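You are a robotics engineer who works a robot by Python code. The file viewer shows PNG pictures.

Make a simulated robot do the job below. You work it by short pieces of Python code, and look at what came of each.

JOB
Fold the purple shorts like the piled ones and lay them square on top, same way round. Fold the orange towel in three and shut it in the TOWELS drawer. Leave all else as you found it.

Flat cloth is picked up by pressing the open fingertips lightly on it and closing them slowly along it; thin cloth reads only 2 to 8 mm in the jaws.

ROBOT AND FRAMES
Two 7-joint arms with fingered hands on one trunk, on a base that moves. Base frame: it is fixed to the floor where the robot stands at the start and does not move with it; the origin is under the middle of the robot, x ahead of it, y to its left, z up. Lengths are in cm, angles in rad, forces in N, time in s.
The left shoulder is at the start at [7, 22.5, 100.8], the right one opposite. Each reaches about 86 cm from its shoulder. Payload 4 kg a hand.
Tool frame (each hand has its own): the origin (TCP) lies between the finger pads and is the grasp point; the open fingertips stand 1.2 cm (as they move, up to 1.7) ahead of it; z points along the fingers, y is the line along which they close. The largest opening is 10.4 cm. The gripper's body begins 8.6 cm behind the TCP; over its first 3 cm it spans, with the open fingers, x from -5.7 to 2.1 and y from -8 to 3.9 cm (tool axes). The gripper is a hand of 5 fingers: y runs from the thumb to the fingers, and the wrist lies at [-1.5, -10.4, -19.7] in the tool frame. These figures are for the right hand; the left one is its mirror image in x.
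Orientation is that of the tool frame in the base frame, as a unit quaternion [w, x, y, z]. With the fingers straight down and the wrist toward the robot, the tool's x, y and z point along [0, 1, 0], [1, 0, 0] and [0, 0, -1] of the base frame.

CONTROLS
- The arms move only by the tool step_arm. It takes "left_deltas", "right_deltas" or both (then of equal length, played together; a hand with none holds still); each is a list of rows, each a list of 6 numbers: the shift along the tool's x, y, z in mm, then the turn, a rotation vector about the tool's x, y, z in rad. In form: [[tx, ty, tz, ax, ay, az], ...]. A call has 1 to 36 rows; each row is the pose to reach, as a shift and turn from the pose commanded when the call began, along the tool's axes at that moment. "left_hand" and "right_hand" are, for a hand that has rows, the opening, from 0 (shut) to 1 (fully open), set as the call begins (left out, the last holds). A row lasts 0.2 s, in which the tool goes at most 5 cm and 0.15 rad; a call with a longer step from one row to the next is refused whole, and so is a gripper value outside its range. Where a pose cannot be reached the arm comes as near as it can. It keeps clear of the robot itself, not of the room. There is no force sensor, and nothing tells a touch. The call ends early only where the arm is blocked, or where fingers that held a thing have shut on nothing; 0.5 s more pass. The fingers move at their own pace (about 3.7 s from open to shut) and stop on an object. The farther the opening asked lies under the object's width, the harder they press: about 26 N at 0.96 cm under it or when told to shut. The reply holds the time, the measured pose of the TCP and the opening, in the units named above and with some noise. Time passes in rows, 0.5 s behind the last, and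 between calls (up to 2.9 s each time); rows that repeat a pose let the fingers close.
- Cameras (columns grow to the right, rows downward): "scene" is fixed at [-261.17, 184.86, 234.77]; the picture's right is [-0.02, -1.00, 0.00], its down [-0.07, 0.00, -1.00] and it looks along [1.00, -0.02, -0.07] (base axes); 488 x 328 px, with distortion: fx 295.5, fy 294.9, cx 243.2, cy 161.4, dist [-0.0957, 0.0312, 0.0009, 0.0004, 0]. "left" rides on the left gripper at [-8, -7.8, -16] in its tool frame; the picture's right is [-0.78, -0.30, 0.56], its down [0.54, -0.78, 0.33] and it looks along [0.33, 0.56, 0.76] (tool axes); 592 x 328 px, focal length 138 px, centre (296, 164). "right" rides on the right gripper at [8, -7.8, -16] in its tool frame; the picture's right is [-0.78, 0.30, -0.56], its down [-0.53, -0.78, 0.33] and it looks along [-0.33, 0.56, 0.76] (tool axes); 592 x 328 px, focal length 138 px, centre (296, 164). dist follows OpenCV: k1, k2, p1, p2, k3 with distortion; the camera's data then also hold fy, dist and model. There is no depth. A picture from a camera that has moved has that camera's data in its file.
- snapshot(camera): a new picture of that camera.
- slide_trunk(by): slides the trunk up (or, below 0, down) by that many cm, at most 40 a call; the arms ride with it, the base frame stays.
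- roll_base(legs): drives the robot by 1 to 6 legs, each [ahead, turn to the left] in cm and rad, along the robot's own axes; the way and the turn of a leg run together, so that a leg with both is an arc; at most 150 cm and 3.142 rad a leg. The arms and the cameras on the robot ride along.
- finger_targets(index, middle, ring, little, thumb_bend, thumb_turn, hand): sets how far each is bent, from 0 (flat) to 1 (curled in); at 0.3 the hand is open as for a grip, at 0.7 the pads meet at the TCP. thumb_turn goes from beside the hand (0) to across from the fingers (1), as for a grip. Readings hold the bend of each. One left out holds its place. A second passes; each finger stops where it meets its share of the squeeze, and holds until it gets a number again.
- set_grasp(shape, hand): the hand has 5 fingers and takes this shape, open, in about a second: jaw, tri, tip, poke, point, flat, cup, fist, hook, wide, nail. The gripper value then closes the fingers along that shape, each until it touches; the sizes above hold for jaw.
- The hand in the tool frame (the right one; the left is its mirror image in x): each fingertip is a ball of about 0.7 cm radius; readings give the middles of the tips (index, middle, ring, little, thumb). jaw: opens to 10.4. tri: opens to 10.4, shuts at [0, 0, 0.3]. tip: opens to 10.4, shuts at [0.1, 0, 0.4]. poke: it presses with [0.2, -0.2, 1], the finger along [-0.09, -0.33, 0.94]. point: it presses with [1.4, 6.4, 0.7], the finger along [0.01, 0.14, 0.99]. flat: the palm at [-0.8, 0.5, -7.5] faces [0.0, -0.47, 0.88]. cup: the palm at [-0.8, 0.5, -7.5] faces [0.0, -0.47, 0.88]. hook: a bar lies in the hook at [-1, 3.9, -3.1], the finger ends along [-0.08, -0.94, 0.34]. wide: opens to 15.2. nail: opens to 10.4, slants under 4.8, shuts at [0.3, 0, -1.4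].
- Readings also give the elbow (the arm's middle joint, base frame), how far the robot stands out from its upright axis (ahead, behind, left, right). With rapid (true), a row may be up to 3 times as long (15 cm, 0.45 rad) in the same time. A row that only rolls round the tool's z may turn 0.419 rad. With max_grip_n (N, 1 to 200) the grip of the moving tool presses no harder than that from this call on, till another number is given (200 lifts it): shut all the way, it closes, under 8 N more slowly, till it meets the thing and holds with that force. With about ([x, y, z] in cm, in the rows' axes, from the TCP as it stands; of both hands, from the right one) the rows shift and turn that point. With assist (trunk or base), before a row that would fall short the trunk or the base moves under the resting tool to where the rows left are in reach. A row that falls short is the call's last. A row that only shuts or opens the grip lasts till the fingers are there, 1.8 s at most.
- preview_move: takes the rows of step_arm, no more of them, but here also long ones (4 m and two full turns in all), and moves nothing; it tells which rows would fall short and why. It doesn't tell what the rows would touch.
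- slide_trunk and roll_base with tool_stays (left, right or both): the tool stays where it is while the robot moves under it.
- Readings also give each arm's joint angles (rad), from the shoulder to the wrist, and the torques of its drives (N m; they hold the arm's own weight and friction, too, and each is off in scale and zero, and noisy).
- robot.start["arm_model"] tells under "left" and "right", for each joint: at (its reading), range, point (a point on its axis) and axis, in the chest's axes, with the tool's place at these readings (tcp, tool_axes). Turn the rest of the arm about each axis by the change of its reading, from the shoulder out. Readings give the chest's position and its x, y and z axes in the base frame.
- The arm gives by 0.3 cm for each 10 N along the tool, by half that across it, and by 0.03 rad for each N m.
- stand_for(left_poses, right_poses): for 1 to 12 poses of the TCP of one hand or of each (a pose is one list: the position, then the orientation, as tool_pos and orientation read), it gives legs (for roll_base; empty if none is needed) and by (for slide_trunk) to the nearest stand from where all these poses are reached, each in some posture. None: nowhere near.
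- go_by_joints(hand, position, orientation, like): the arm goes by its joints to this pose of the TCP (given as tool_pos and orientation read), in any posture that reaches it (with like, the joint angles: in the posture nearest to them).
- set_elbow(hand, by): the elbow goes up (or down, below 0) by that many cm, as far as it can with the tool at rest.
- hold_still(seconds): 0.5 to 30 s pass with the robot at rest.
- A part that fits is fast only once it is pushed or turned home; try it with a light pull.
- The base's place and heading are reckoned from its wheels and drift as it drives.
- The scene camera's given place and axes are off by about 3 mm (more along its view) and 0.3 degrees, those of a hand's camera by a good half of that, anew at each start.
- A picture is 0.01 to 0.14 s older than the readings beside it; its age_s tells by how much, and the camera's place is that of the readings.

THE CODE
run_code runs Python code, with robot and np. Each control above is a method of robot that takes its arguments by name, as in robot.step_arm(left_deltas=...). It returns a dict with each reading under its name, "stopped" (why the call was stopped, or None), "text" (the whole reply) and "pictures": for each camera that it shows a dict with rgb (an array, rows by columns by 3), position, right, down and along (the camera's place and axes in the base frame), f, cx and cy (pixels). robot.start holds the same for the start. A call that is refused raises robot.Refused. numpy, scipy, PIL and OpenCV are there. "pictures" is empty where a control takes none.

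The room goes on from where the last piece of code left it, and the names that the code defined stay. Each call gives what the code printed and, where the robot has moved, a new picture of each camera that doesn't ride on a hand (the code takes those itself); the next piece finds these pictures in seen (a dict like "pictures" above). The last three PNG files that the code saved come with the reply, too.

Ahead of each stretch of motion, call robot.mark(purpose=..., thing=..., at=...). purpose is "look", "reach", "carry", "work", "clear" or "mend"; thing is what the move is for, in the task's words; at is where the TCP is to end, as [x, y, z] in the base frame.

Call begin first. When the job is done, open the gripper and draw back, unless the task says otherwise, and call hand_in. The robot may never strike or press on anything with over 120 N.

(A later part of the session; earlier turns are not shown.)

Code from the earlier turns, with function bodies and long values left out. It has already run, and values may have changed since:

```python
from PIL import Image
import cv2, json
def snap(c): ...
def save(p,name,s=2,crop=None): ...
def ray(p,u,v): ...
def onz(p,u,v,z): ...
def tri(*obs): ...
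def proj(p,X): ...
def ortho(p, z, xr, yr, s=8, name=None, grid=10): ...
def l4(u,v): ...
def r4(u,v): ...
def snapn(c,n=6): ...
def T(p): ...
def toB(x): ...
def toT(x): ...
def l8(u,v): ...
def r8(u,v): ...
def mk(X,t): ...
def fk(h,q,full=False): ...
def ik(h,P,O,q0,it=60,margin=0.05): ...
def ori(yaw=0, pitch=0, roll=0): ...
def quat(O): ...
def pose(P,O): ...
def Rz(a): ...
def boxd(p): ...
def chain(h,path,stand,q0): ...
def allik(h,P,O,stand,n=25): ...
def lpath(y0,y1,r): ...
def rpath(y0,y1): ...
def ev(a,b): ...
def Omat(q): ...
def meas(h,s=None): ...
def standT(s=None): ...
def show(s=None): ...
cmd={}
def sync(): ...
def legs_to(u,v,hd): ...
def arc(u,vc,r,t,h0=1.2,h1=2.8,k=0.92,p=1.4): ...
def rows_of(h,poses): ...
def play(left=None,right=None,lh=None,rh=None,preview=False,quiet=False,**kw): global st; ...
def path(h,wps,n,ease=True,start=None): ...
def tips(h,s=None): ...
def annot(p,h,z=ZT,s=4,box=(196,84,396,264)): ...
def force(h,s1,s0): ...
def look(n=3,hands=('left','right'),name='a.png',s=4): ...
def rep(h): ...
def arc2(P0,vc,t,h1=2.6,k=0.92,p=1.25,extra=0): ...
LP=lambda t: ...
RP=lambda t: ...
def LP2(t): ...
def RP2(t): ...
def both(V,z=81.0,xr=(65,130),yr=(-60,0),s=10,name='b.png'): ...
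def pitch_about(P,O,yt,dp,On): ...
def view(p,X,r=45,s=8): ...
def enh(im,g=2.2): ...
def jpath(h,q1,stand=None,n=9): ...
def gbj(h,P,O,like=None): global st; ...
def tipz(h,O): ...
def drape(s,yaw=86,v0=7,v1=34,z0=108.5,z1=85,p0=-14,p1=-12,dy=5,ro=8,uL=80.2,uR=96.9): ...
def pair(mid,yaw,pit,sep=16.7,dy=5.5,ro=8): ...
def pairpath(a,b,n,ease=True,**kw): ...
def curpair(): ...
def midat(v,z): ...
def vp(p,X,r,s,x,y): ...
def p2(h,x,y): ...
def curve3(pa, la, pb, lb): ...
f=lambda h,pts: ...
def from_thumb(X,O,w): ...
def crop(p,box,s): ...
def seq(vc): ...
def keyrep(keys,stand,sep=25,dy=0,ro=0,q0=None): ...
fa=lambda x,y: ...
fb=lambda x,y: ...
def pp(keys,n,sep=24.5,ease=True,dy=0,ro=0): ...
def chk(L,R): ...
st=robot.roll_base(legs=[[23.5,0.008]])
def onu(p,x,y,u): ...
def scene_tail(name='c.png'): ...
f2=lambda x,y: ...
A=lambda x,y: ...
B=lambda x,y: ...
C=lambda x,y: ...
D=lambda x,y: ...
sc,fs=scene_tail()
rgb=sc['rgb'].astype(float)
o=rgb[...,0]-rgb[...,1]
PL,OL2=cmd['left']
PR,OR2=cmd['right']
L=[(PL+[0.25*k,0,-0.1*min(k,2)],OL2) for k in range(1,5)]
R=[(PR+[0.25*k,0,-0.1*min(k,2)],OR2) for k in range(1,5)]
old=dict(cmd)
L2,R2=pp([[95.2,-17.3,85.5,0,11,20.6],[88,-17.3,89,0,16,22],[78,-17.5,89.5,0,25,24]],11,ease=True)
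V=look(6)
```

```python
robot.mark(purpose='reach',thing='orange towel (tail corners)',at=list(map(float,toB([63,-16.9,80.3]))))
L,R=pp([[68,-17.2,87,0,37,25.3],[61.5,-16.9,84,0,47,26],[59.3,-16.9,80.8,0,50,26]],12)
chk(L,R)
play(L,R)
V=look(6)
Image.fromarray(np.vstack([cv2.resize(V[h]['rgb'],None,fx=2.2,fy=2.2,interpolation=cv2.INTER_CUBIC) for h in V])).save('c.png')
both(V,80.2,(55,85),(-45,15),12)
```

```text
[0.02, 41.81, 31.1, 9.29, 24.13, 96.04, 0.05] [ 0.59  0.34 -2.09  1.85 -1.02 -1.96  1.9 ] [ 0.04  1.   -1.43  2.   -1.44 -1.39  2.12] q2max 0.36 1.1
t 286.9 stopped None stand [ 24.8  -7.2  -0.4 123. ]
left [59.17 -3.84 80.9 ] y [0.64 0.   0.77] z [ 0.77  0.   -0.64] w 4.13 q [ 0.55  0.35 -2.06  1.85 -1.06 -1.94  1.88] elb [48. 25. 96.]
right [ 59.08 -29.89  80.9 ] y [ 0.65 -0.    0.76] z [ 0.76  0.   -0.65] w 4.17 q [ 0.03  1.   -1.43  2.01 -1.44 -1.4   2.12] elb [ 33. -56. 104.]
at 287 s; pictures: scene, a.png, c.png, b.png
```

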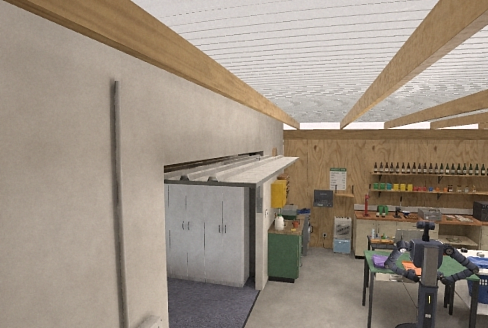

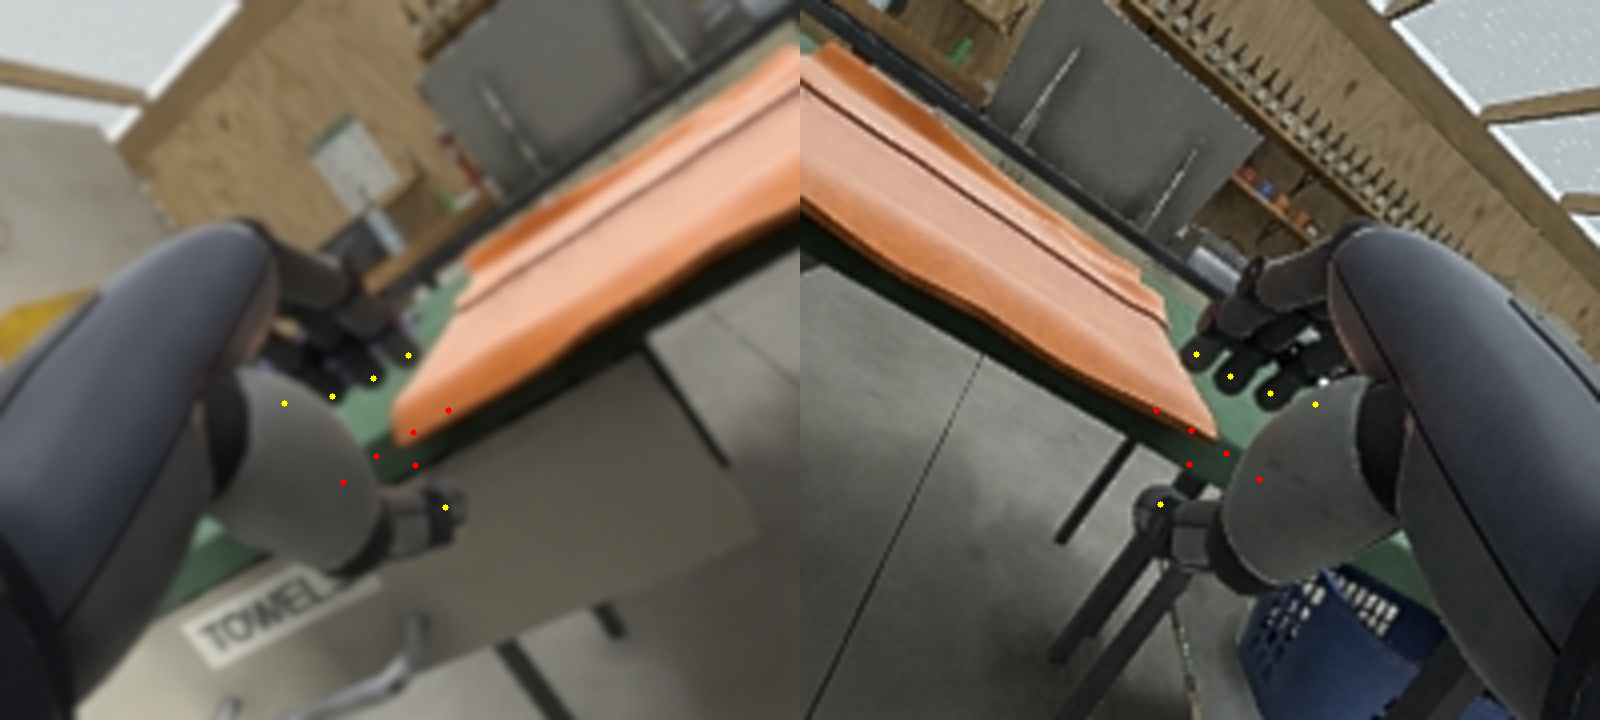

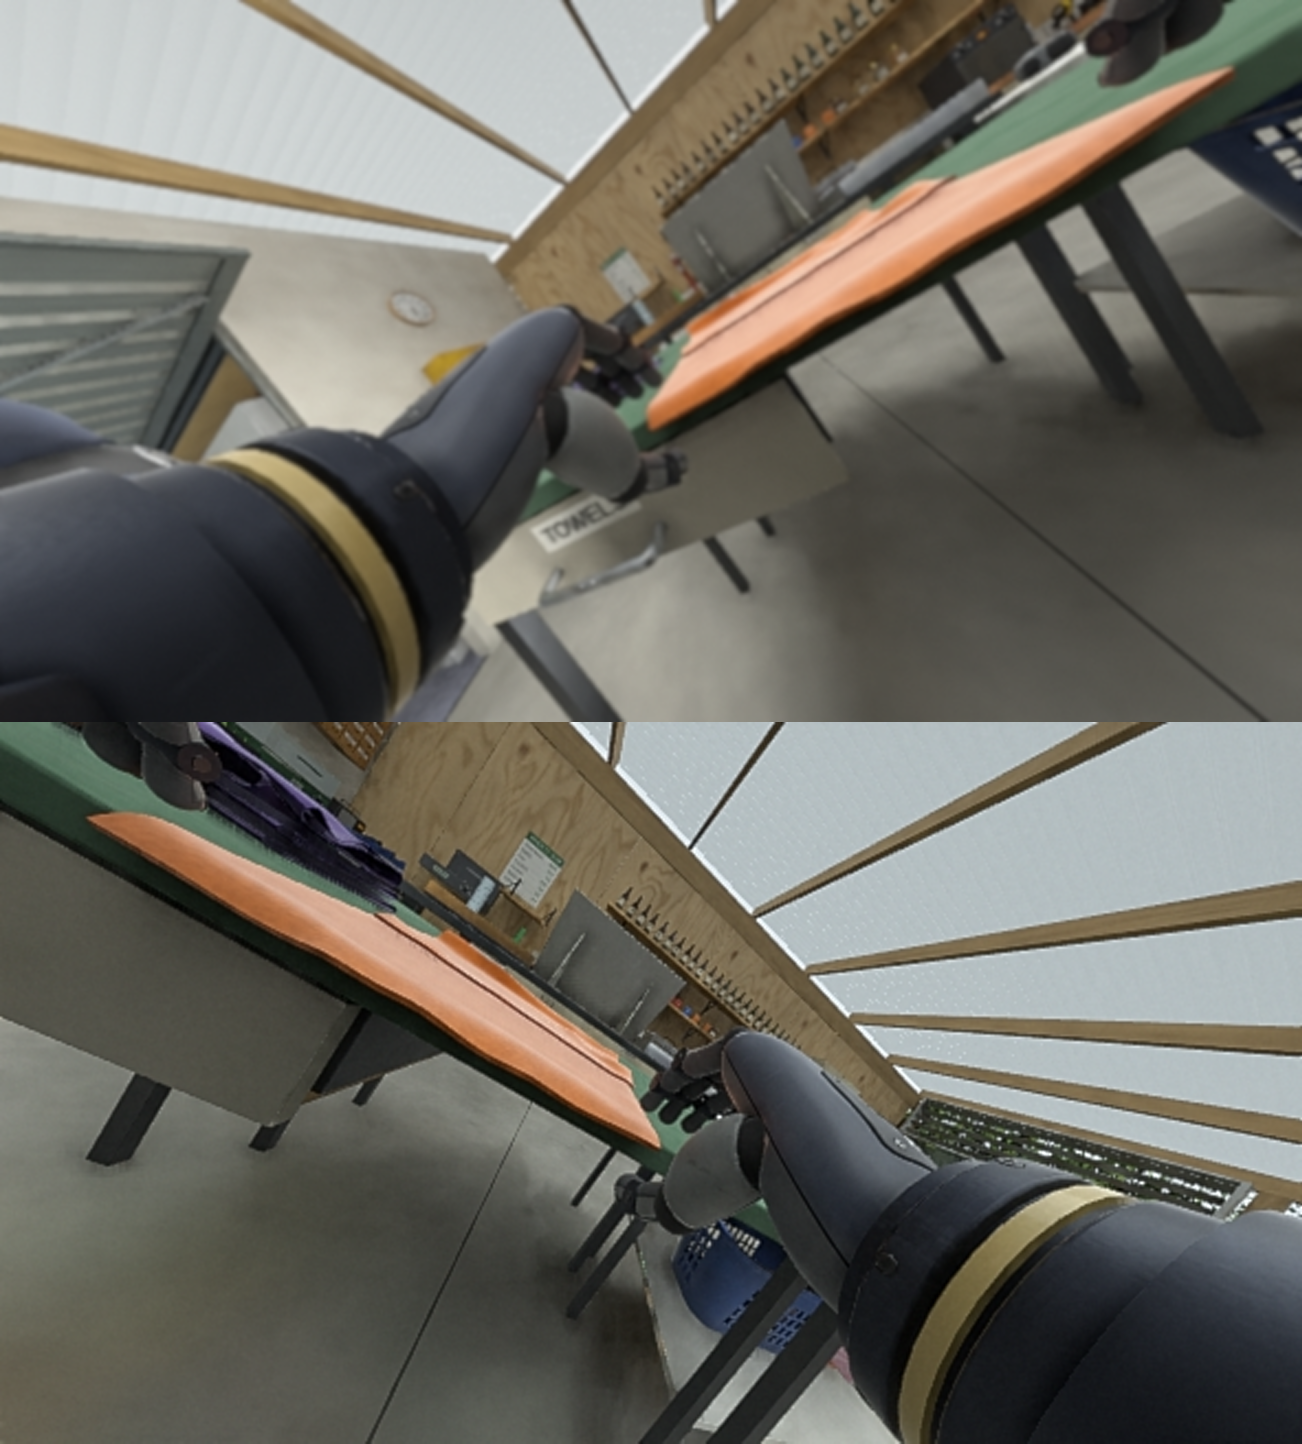

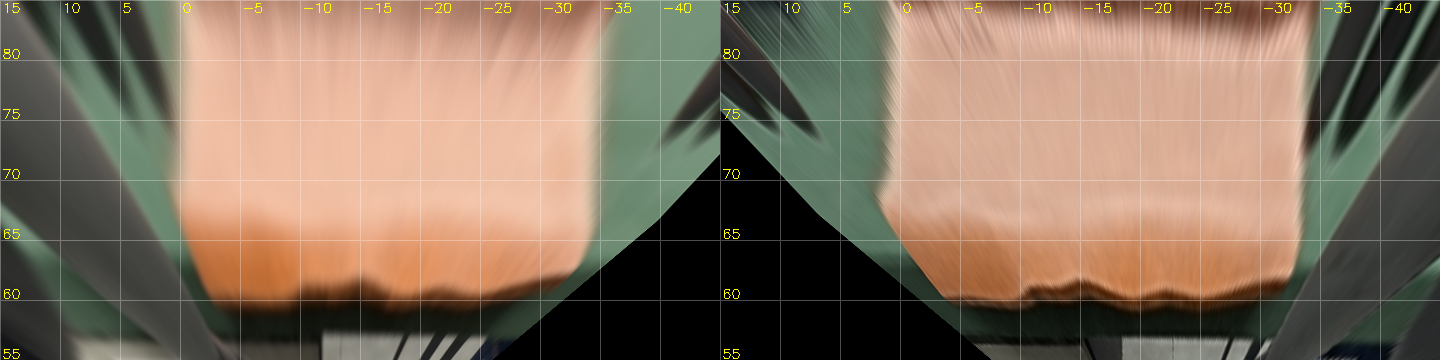

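```python
V=look(8)
a=enh(crop(V['left'],(275,165,335,215),12),1.5);b=enh(crop(V['right'],(25,20,85,70),12),1.5)
c=enh(crop(V['left'],(520,10,580,60),12),1.5);d=enh(crop(V['right'],(260,165,320,215),12),1.5)
Image.fromarray(np.vstack([np.hstack([a,b]),np.hstack([c,d])])).save('b.png')
print('L corner',tri((V['left'],*f2(651,429)),(V['right'],*f2(88,819-722))))
print('R corner',tri((V['left'],*f2(1234,70)),(V['right'],*f2(660,1147-722))))
print('drawer tr',tri((V['left'],*f2(783,371)),(V['right'],*f2(358,1008-722))),'br',tri((V['left'],*f2(848,480)),(V['right'],*f2(290,1126-722))))
for h in V: print(V[h]['position'].round(1))
```

```text
L corner (array([62.73, -1.2 , 79.54]), [0.04, 0.04])
R corner (array([ 62.29, -32.68,  80.13]), [0.03, 0.03])
drawer tr (array([ 64.88, -11.55,  77.47]), [0.2, 0.2]) br (array([ 66.89, -10.83,  66.59]), [0.19, 0.19])
[ 41.9 -12.   85.2]
[ 41.8 -21.9  85.3]
at 287 s; pictures: a.png, b.png
```

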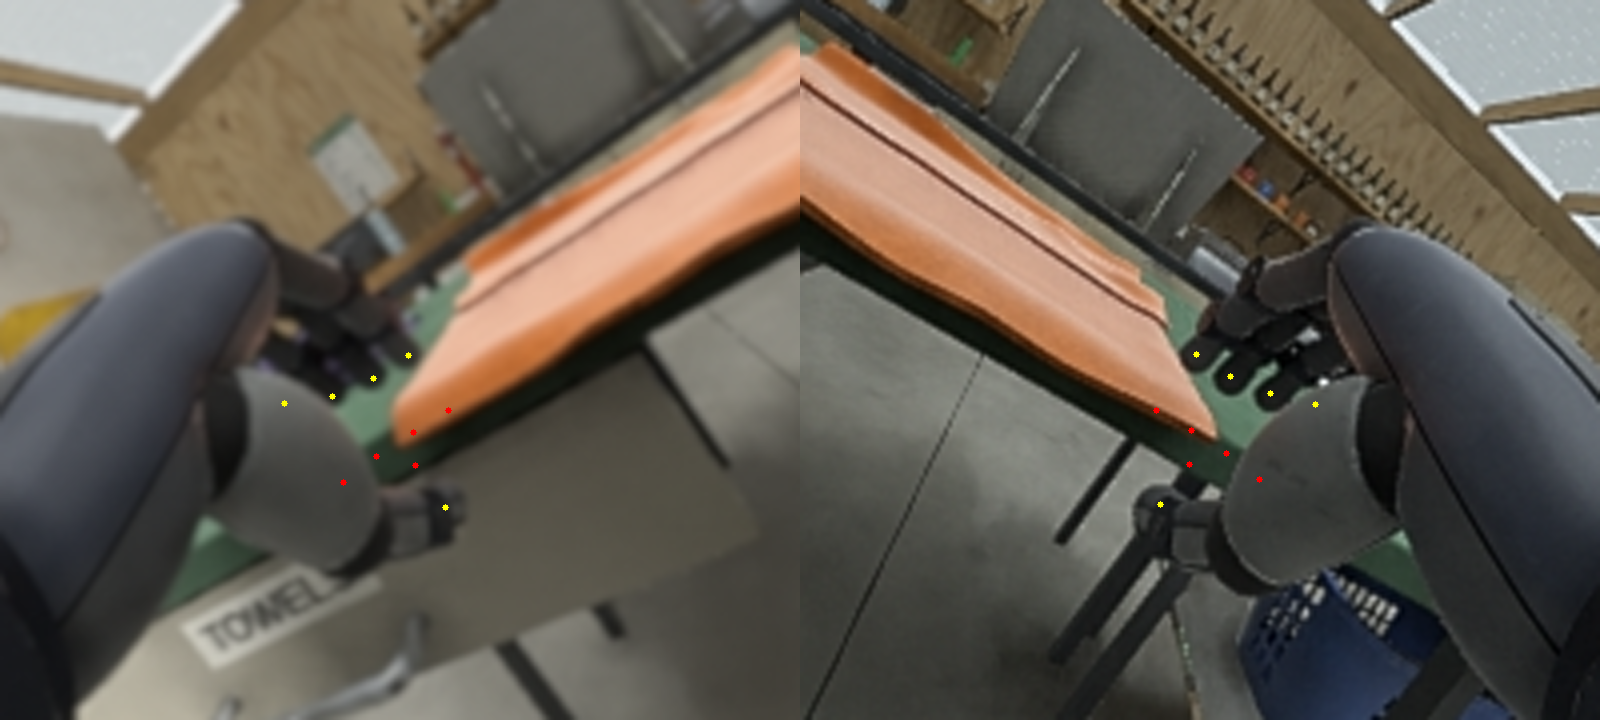

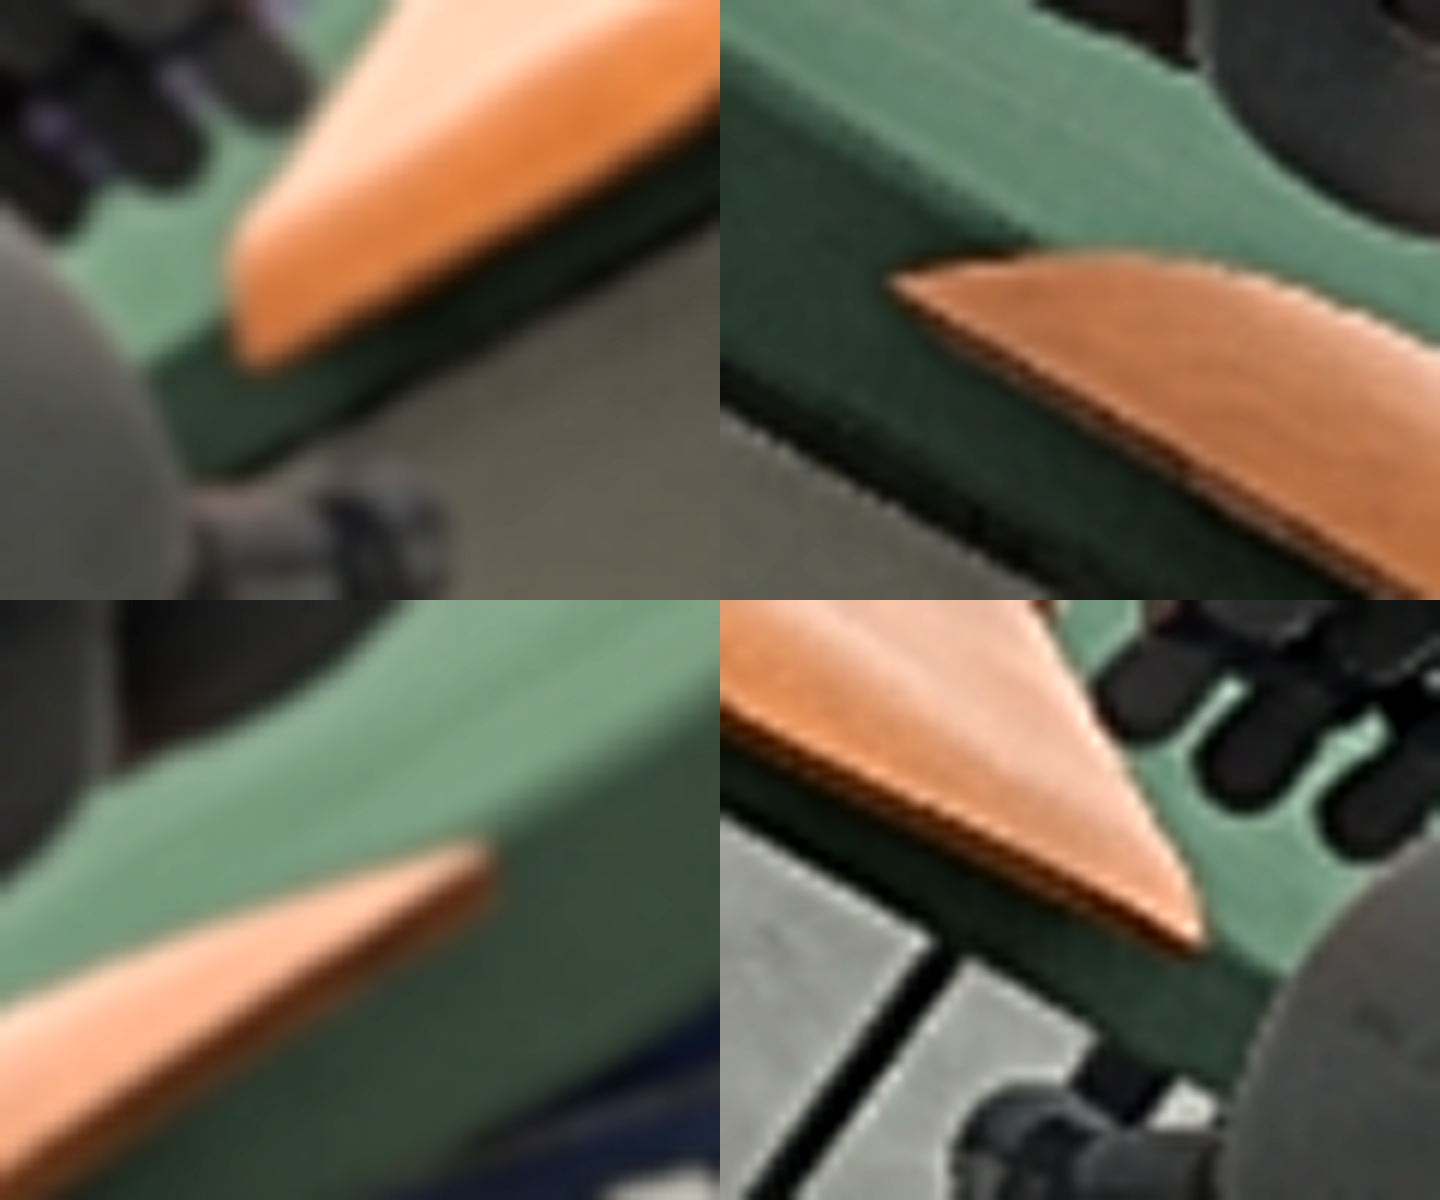

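```python
def from_finger(X,O,w): return (np.array(X,float)-O@np.array([0,(w+1.45)/2,0.4]),O)
OT=ori(0,50,0)
gl=from_finger([66.4,-3.8,81.05],OT,4.13);gr=from_finger([66.3,-30.0,81.05],OT,4.17)
print(gl[0],gl[0]+OT@np.array([0,-2.9,0.3]))
L=path('left',[(gl[0]+[-2.2,0,0.85],OT),(gl[0]+[0,0,0.55],OT)],6);R=path('right',[(gr[0]+[-2.2,0,0.85],OT),(gr[0]+[0,0,0.55],OT)],6)
print([ (p+OT@np.array([0,-2.9,0.3])).round(1).tolist() for p,_ in L])
chk(L,R)
play(L,R);s_free=st
print(tips('left').round(2),tips('right').round(2))
V=look(6)
Image.fromarray(np.hstack([enh(crop(V['right'],(0,0,130,100),6),1.5),enh(crop(V['left'],(462,0,592,100),6),1.5)])).save('c.png')
```

```text
[64.3  -3.8  79.17] [62.67 -3.8  76.76]
[[58.2, -3.9, 78.2], [59.1, -3.8, 77.9], [60.1, -3.8, 77.7], [61.2, -3.8, 77.5], [62.1, -3.8, 77.4], [62.7, -3.8, 77.3]]
[0.02, 43.69, 38.24, 13.38, 26.06, 95.84, 0.09] [ 0.62  0.37 -2.    1.77 -0.97 -1.82  1.95] [ 0.12  0.95 -1.38  1.92 -1.36 -1.29  2.14] q2max 0.37 0.99
t 288.5 stopped None stand [ 24.8  -7.2  -0.4 122.9]
left [64.21 -3.72 79.78] y [0.64 0.   0.77] z [ 0.77  0.   -0.64] w 4.13 q [ 0.48  0.41 -1.83  1.78 -1.1  -1.7   1.87] elb [46. 27. 95.]
right [ 64.09 -30.    79.79] y [ 0.65 -0.    0.76] z [ 0.76  0.   -0.65] w 4.17 q [ 0.11  0.96 -1.39  1.93 -1.36 -1.3   2.14] elb [ 35. -56. 103.]
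[[66.31 -4.35 81.66]
 [66.3  -2.62 81.68]
 [66.   -0.88 81.97]
 [65.23  0.54 82.89]
 [62.59 -3.74 77.35]] [[ 66.14 -29.4   81.66]
 [ 66.21 -31.11  81.69]
 [ 65.94 -32.82  82.  ]
 [ 65.09 -34.2   82.72]
 [ 62.48 -30.02  77.42]]
at 289 s; pictures: scene, a.png, c.png
```

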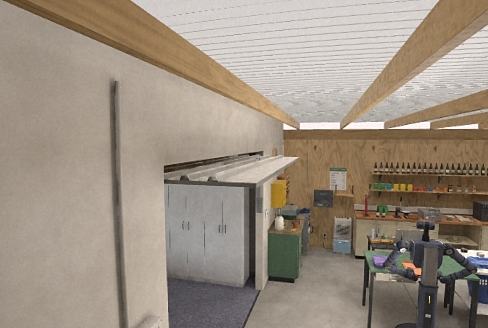

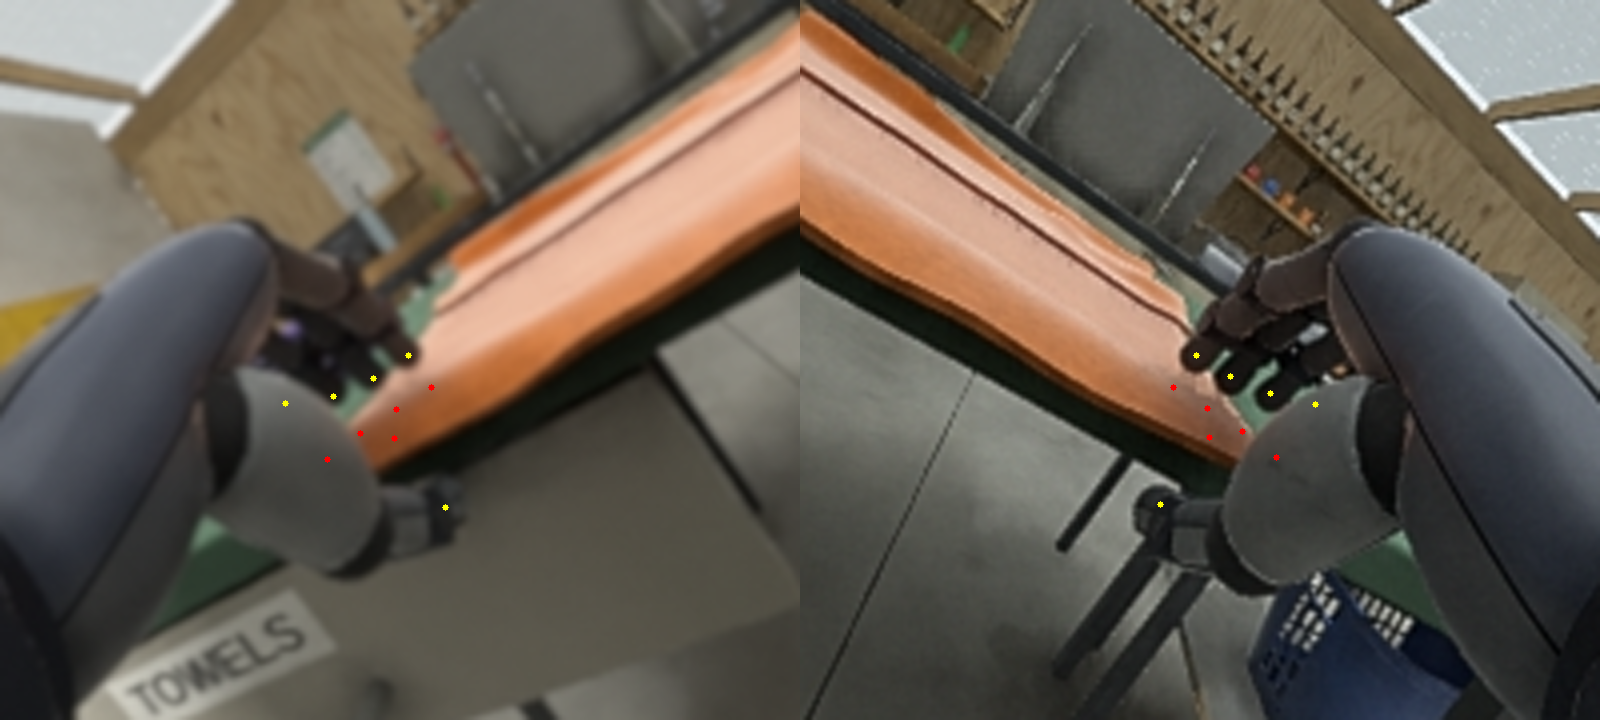

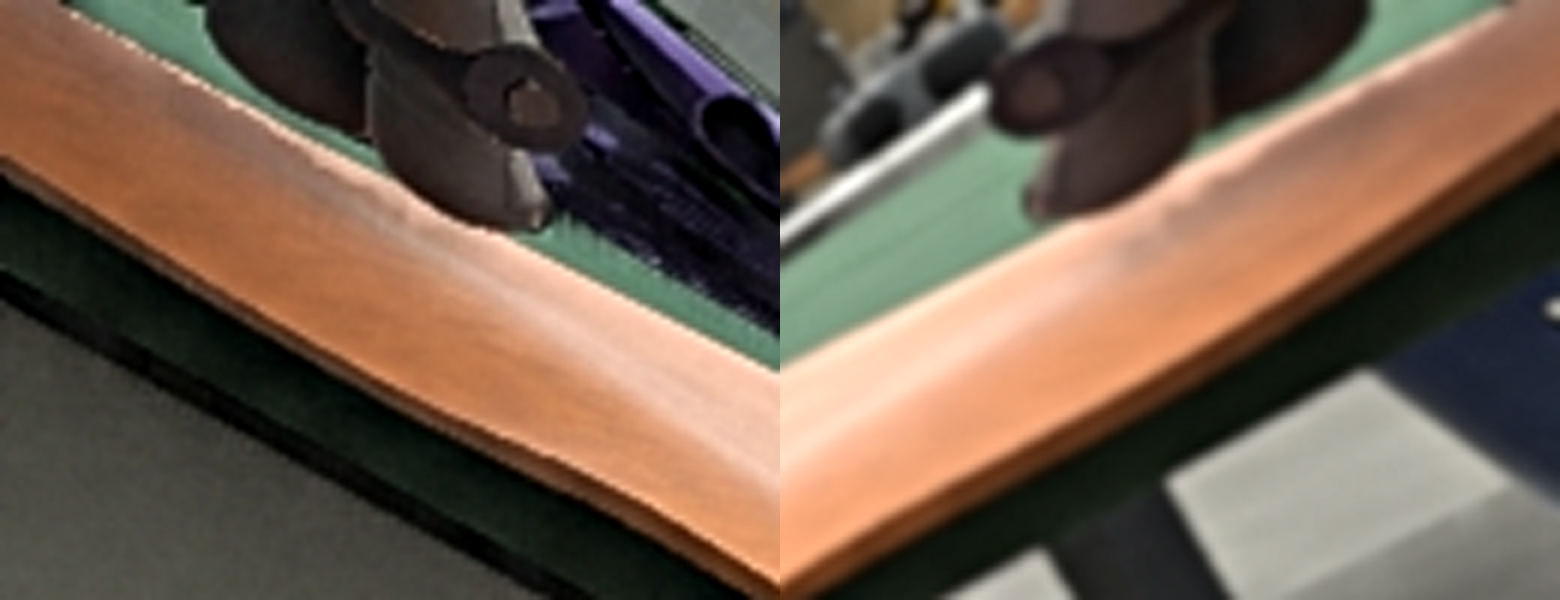

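```python
def tp(v,w,zf,ut=62.85): return (np.array([ut+0.643*(w+1.6)/2-0.23,v,zf-0.766*(w+1.4)/2+0.26]),OT)
play(path('left',[tp(-3.8,4.13,80.95)],2),path('right',[tp(-30,4.17,80.95)],2),quiet=True)
rep('left');rep('right')
L=[];R=[]
for k in range(1,11):
    wk=max(0,4.15-0.56*k);zf=np.interp(wk,[0,1.0,1.9,4.2],[81.6,81.3,80.97,80.97])
    L.append(tp(-3.8,wk,zf));R.append(tp(-30,wk,zf))
play(L,R,lh=0,rh=0,quiet=True)
rep('left');rep('right')
V=look(6)
Image.fromarray(np.hstack([enh(crop(V['right'],(0,0,130,100),6),1.5),enh(crop(V['left'],(462,0,592,100),6),1.5)])).save('c.png')
```

```text
left w 4.13 err [-0.16  0.01  0.09] F [-0.02 -0.25  0.54] tips [[66.4, -4.41, 81.07], [66.39, -2.68, 81.08], [66.08, -0.94, 81.36], [62.69, -3.82, 76.74]]
right w 4.17 err [-0.16  0.03  0.15] F [-0.78 -0.82  1.87] tips [[66.37, -29.37, 81.1], [66.44, -31.08, 81.13], [66.17, -32.79, 81.44], [62.71, -29.99, 76.86]]
left w 0.0 err [-0.1  -0.01  0.1 ] F [-0.62 -0.99  0.28] tips [[63.75, -4.43, 81.46], [63.54, -2.73, 81.53], [63.06, -1.03, 81.42], [62.76, -3.83, 80.49]]
right w 0.0 err [-0.13 -0.03  0.08] F [-0.46 -0.96  1.3 ] tips [[63.63, -29.32, 81.38], [63.63, -31.43, 81.49], [62.96, -32.87, 81.42], [62.68, -29.91, 80.42]]
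at 292 s; pictures: scene, a.png, c.png
```

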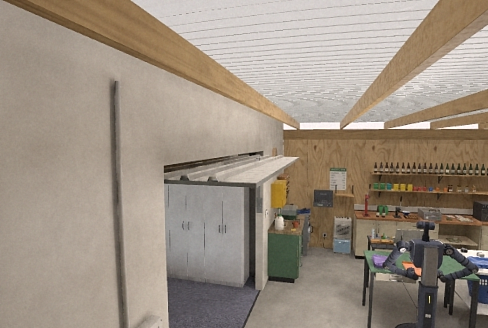

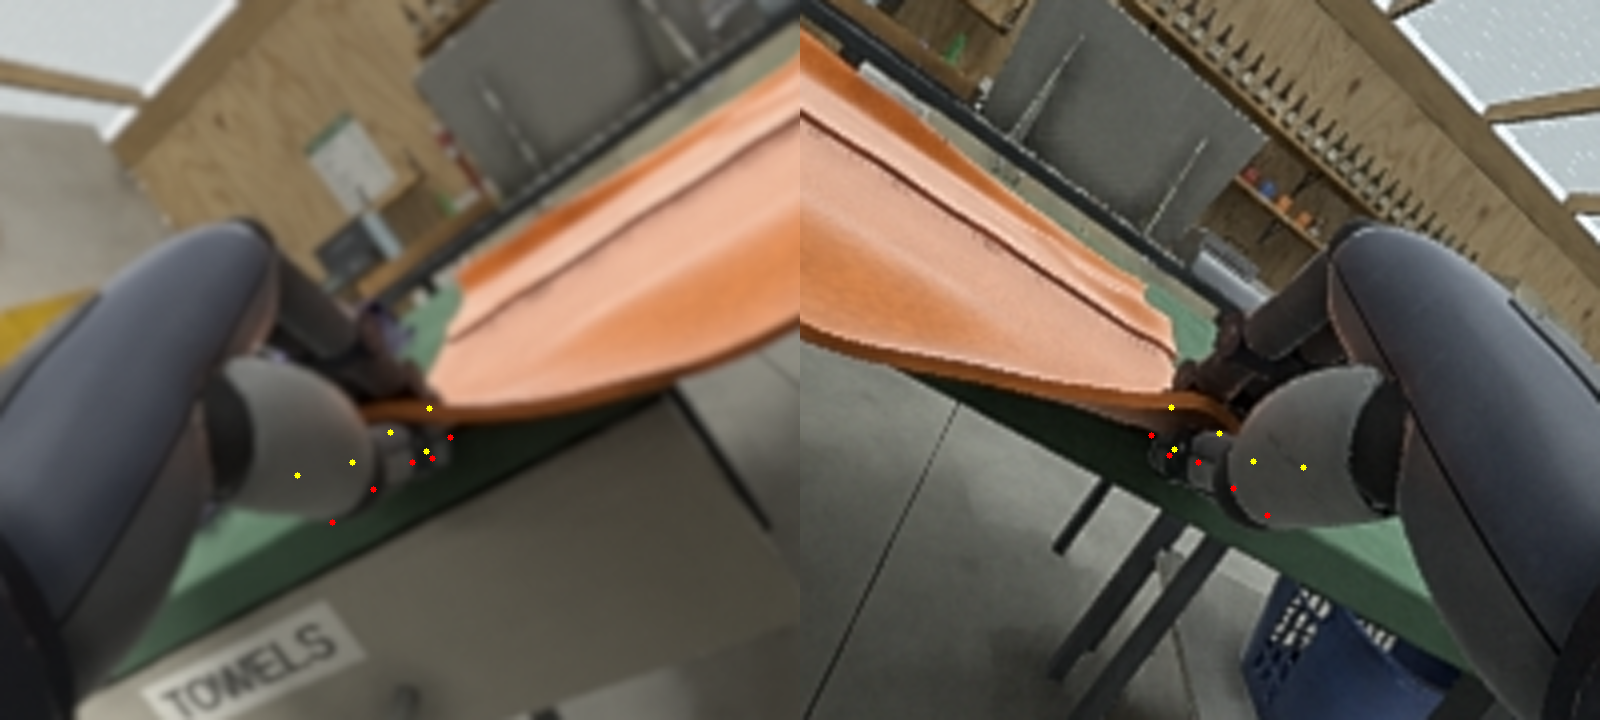

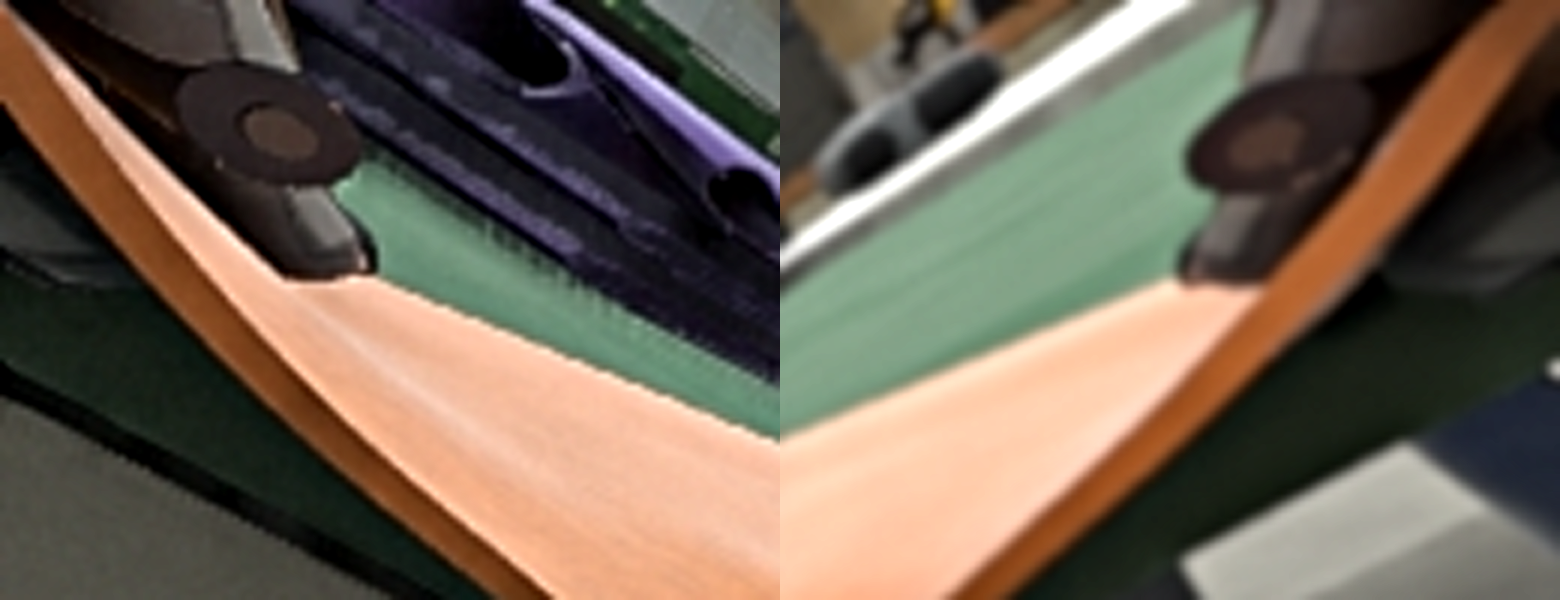

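```python
robot.mark(purpose='work',thing='orange towel (second fold)',at=list(map(float,toB([91,-16.9,83.5]))))
L,R=pp([[64.6,-16.9,84,0,46],[69,-16.9,89.3,0,35],[74,-16.9,92,0,22]],10,sep=26.2)
chk(L,R)
play(L,R)
V=look(6)
both(V,81.0,(60,105),(-45,15),12)
Image.fromarray(np.vstack([cv2.resize(V[h]['rgb'],None,fx=2.2,fy=2.2,interpolation=cv2.INTER_CUBIC) for h in V])).save('c.png')
```

```text
[0.0, 41.0, 28.89, 8.67, 26.2, 95.47, 0.18] [ 0.78  0.47 -1.36  2.12 -0.15 -1.62  1.38] [ 0.61  1.1  -1.14  2.29 -0.03 -1.14  1.39] q2max 0.48 1.13
t 294.4 stopped None stand [ 24.8  -7.2  -0.4 122.9]
left [73.92 -3.75 92.05] y [0.93 0.   0.37] z [ 0.37  0.   -0.93] w 0.0 q [ 0.77  0.46 -1.36  2.13 -0.16 -1.63  1.37] elb [ 54.  28. 101.]
right [ 73.96 -29.99  92.06] y [0.93 0.   0.38] z [ 0.38 -0.   -0.93] w 0.0 q [ 0.6   1.11 -1.14  2.3  -0.04 -1.15  1.4 ] elb [ 42. -58. 110.]
at 295 s; pictures: scene, a.png, b.png, c.png
```

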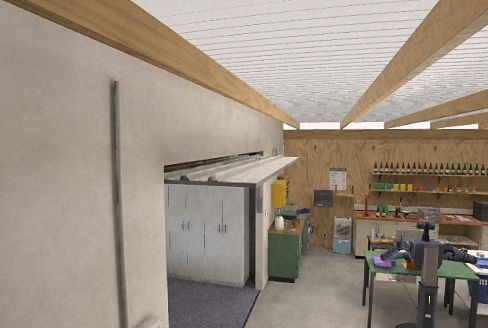

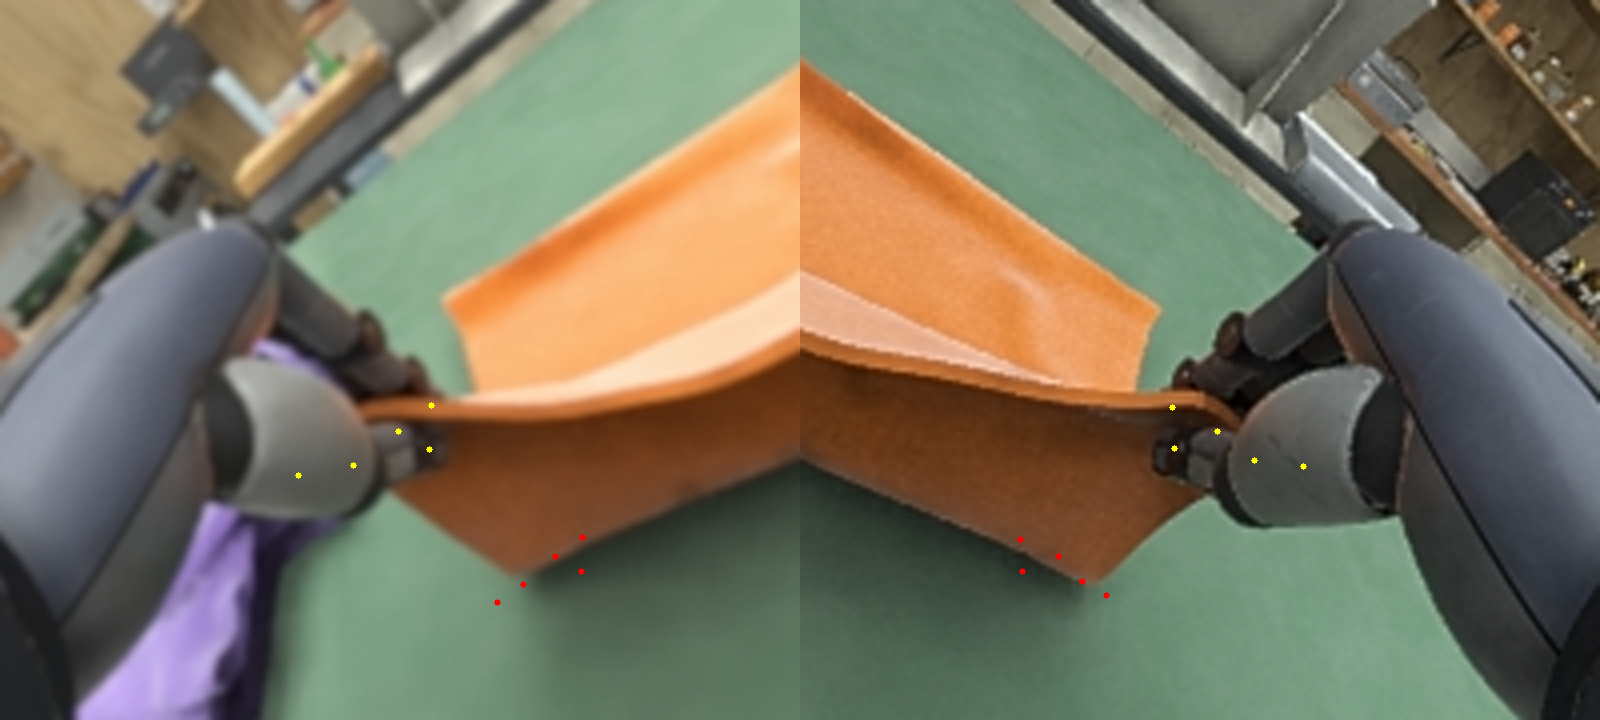

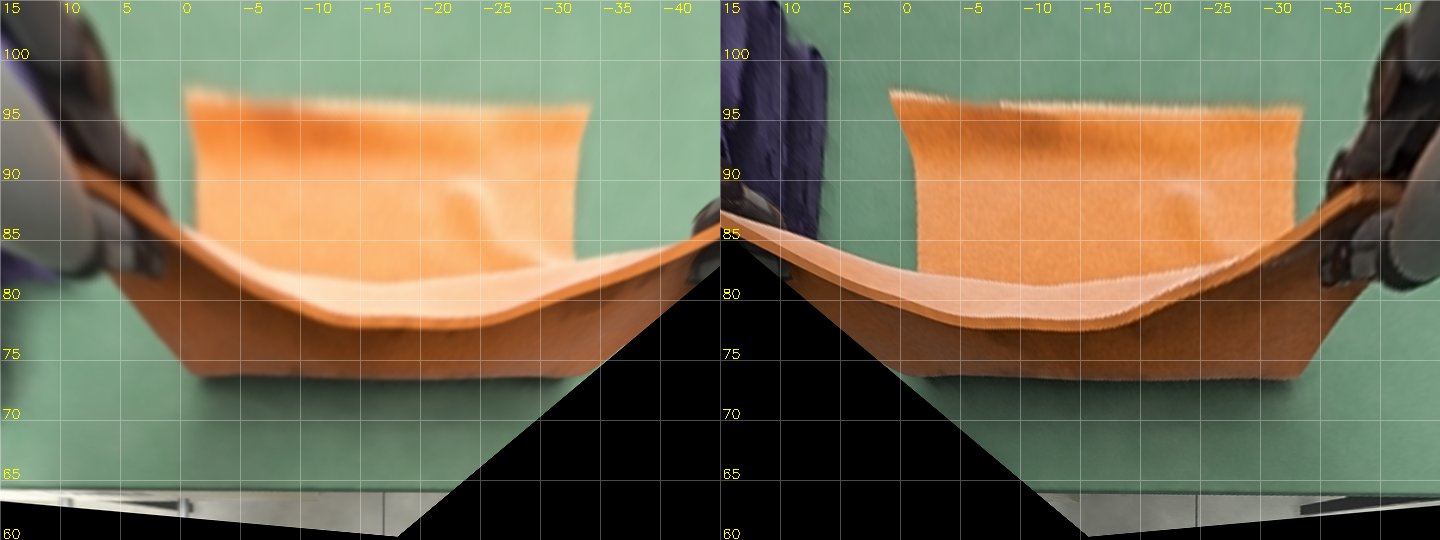

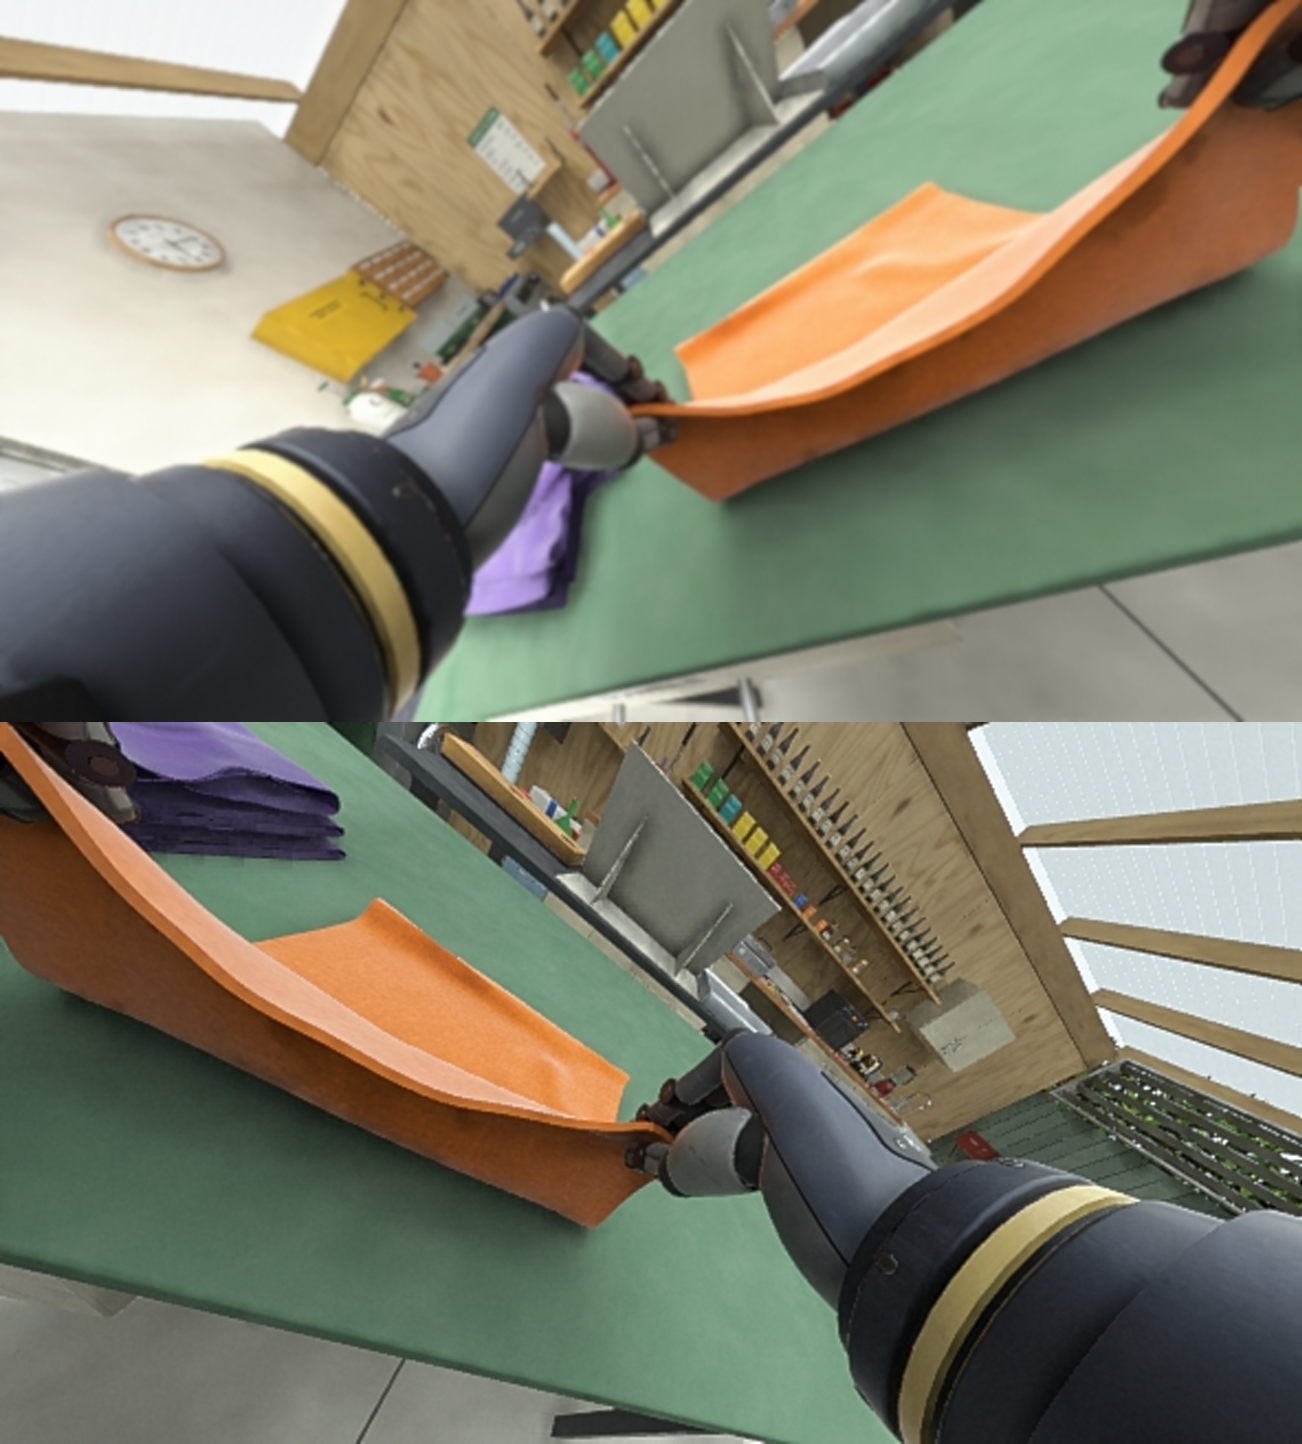

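```python
L,R=pp([[79.5,-16.9,92.3,0,6,26.5],[85.3,-16.9,88.8,0,-10,26.5],[89.2,-16.9,84.2,0,-21,26.5]],12)
chk(L,R);r=play(L,R,preview=True)
play(L,R)
V=look(6)
both(V,81.5,(65,105),(-45,15),12)
Image.fromarray(np.vstack([cv2.resize(V[h]['rgb'],None,fx=2.2,fy=2.2,interpolation=cv2.INTER_CUBIC) for h in V])).save('c.png')
```

```text
[0.0, 59.66, 30.94, 10.83, 26.26, 101.86, 0.25] [ 1.07  0.08 -1.08  0.88  0.74 -1.34  0.7 ] [ 1.09  0.5  -1.17  1.05  1.   -1.24  0.5 ] q2max 0.46 1.09
every row is in reach
left fingertips at the last pose, as now bent (base frame): [[84.1, -30.5, 83.6], [84.4, -29.1, 83.8], [84.8, -27.1, 84.3], [85.8, -25.8, 85.4], [83.1, -29.6, 84.2]]
right fingertips at the last pose, as now bent (base frame): [[76.6, -54.5, 83.7], [76.0, -56.4, 83.8], [75.4, -57.8, 84.3], [75.5, -59.3, 85.3], [75.3, -54.7, 84.2]]
t 297.4 stopped None stand [ 24.8  -7.2  -0.4 122.9]
left [89.12 -3.64 84.24] y [ 0.93 -0.   -0.36] z [-0.36  0.   -0.93] w 0.0 q [ 1.06  0.09 -1.07  0.9   0.72 -1.35  0.71] elb [ 61.  16. 108.]
right [ 89.09 -30.16  84.29] y [ 0.94  0.01 -0.35] z [-0.35  0.   -0.94] w 0.0 q [ 1.08  0.53 -1.18  1.09  1.   -1.24  0.52] elb [ 58. -45. 110.]
at 298 s; pictures: scene, a.png, b.png, c.png
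```

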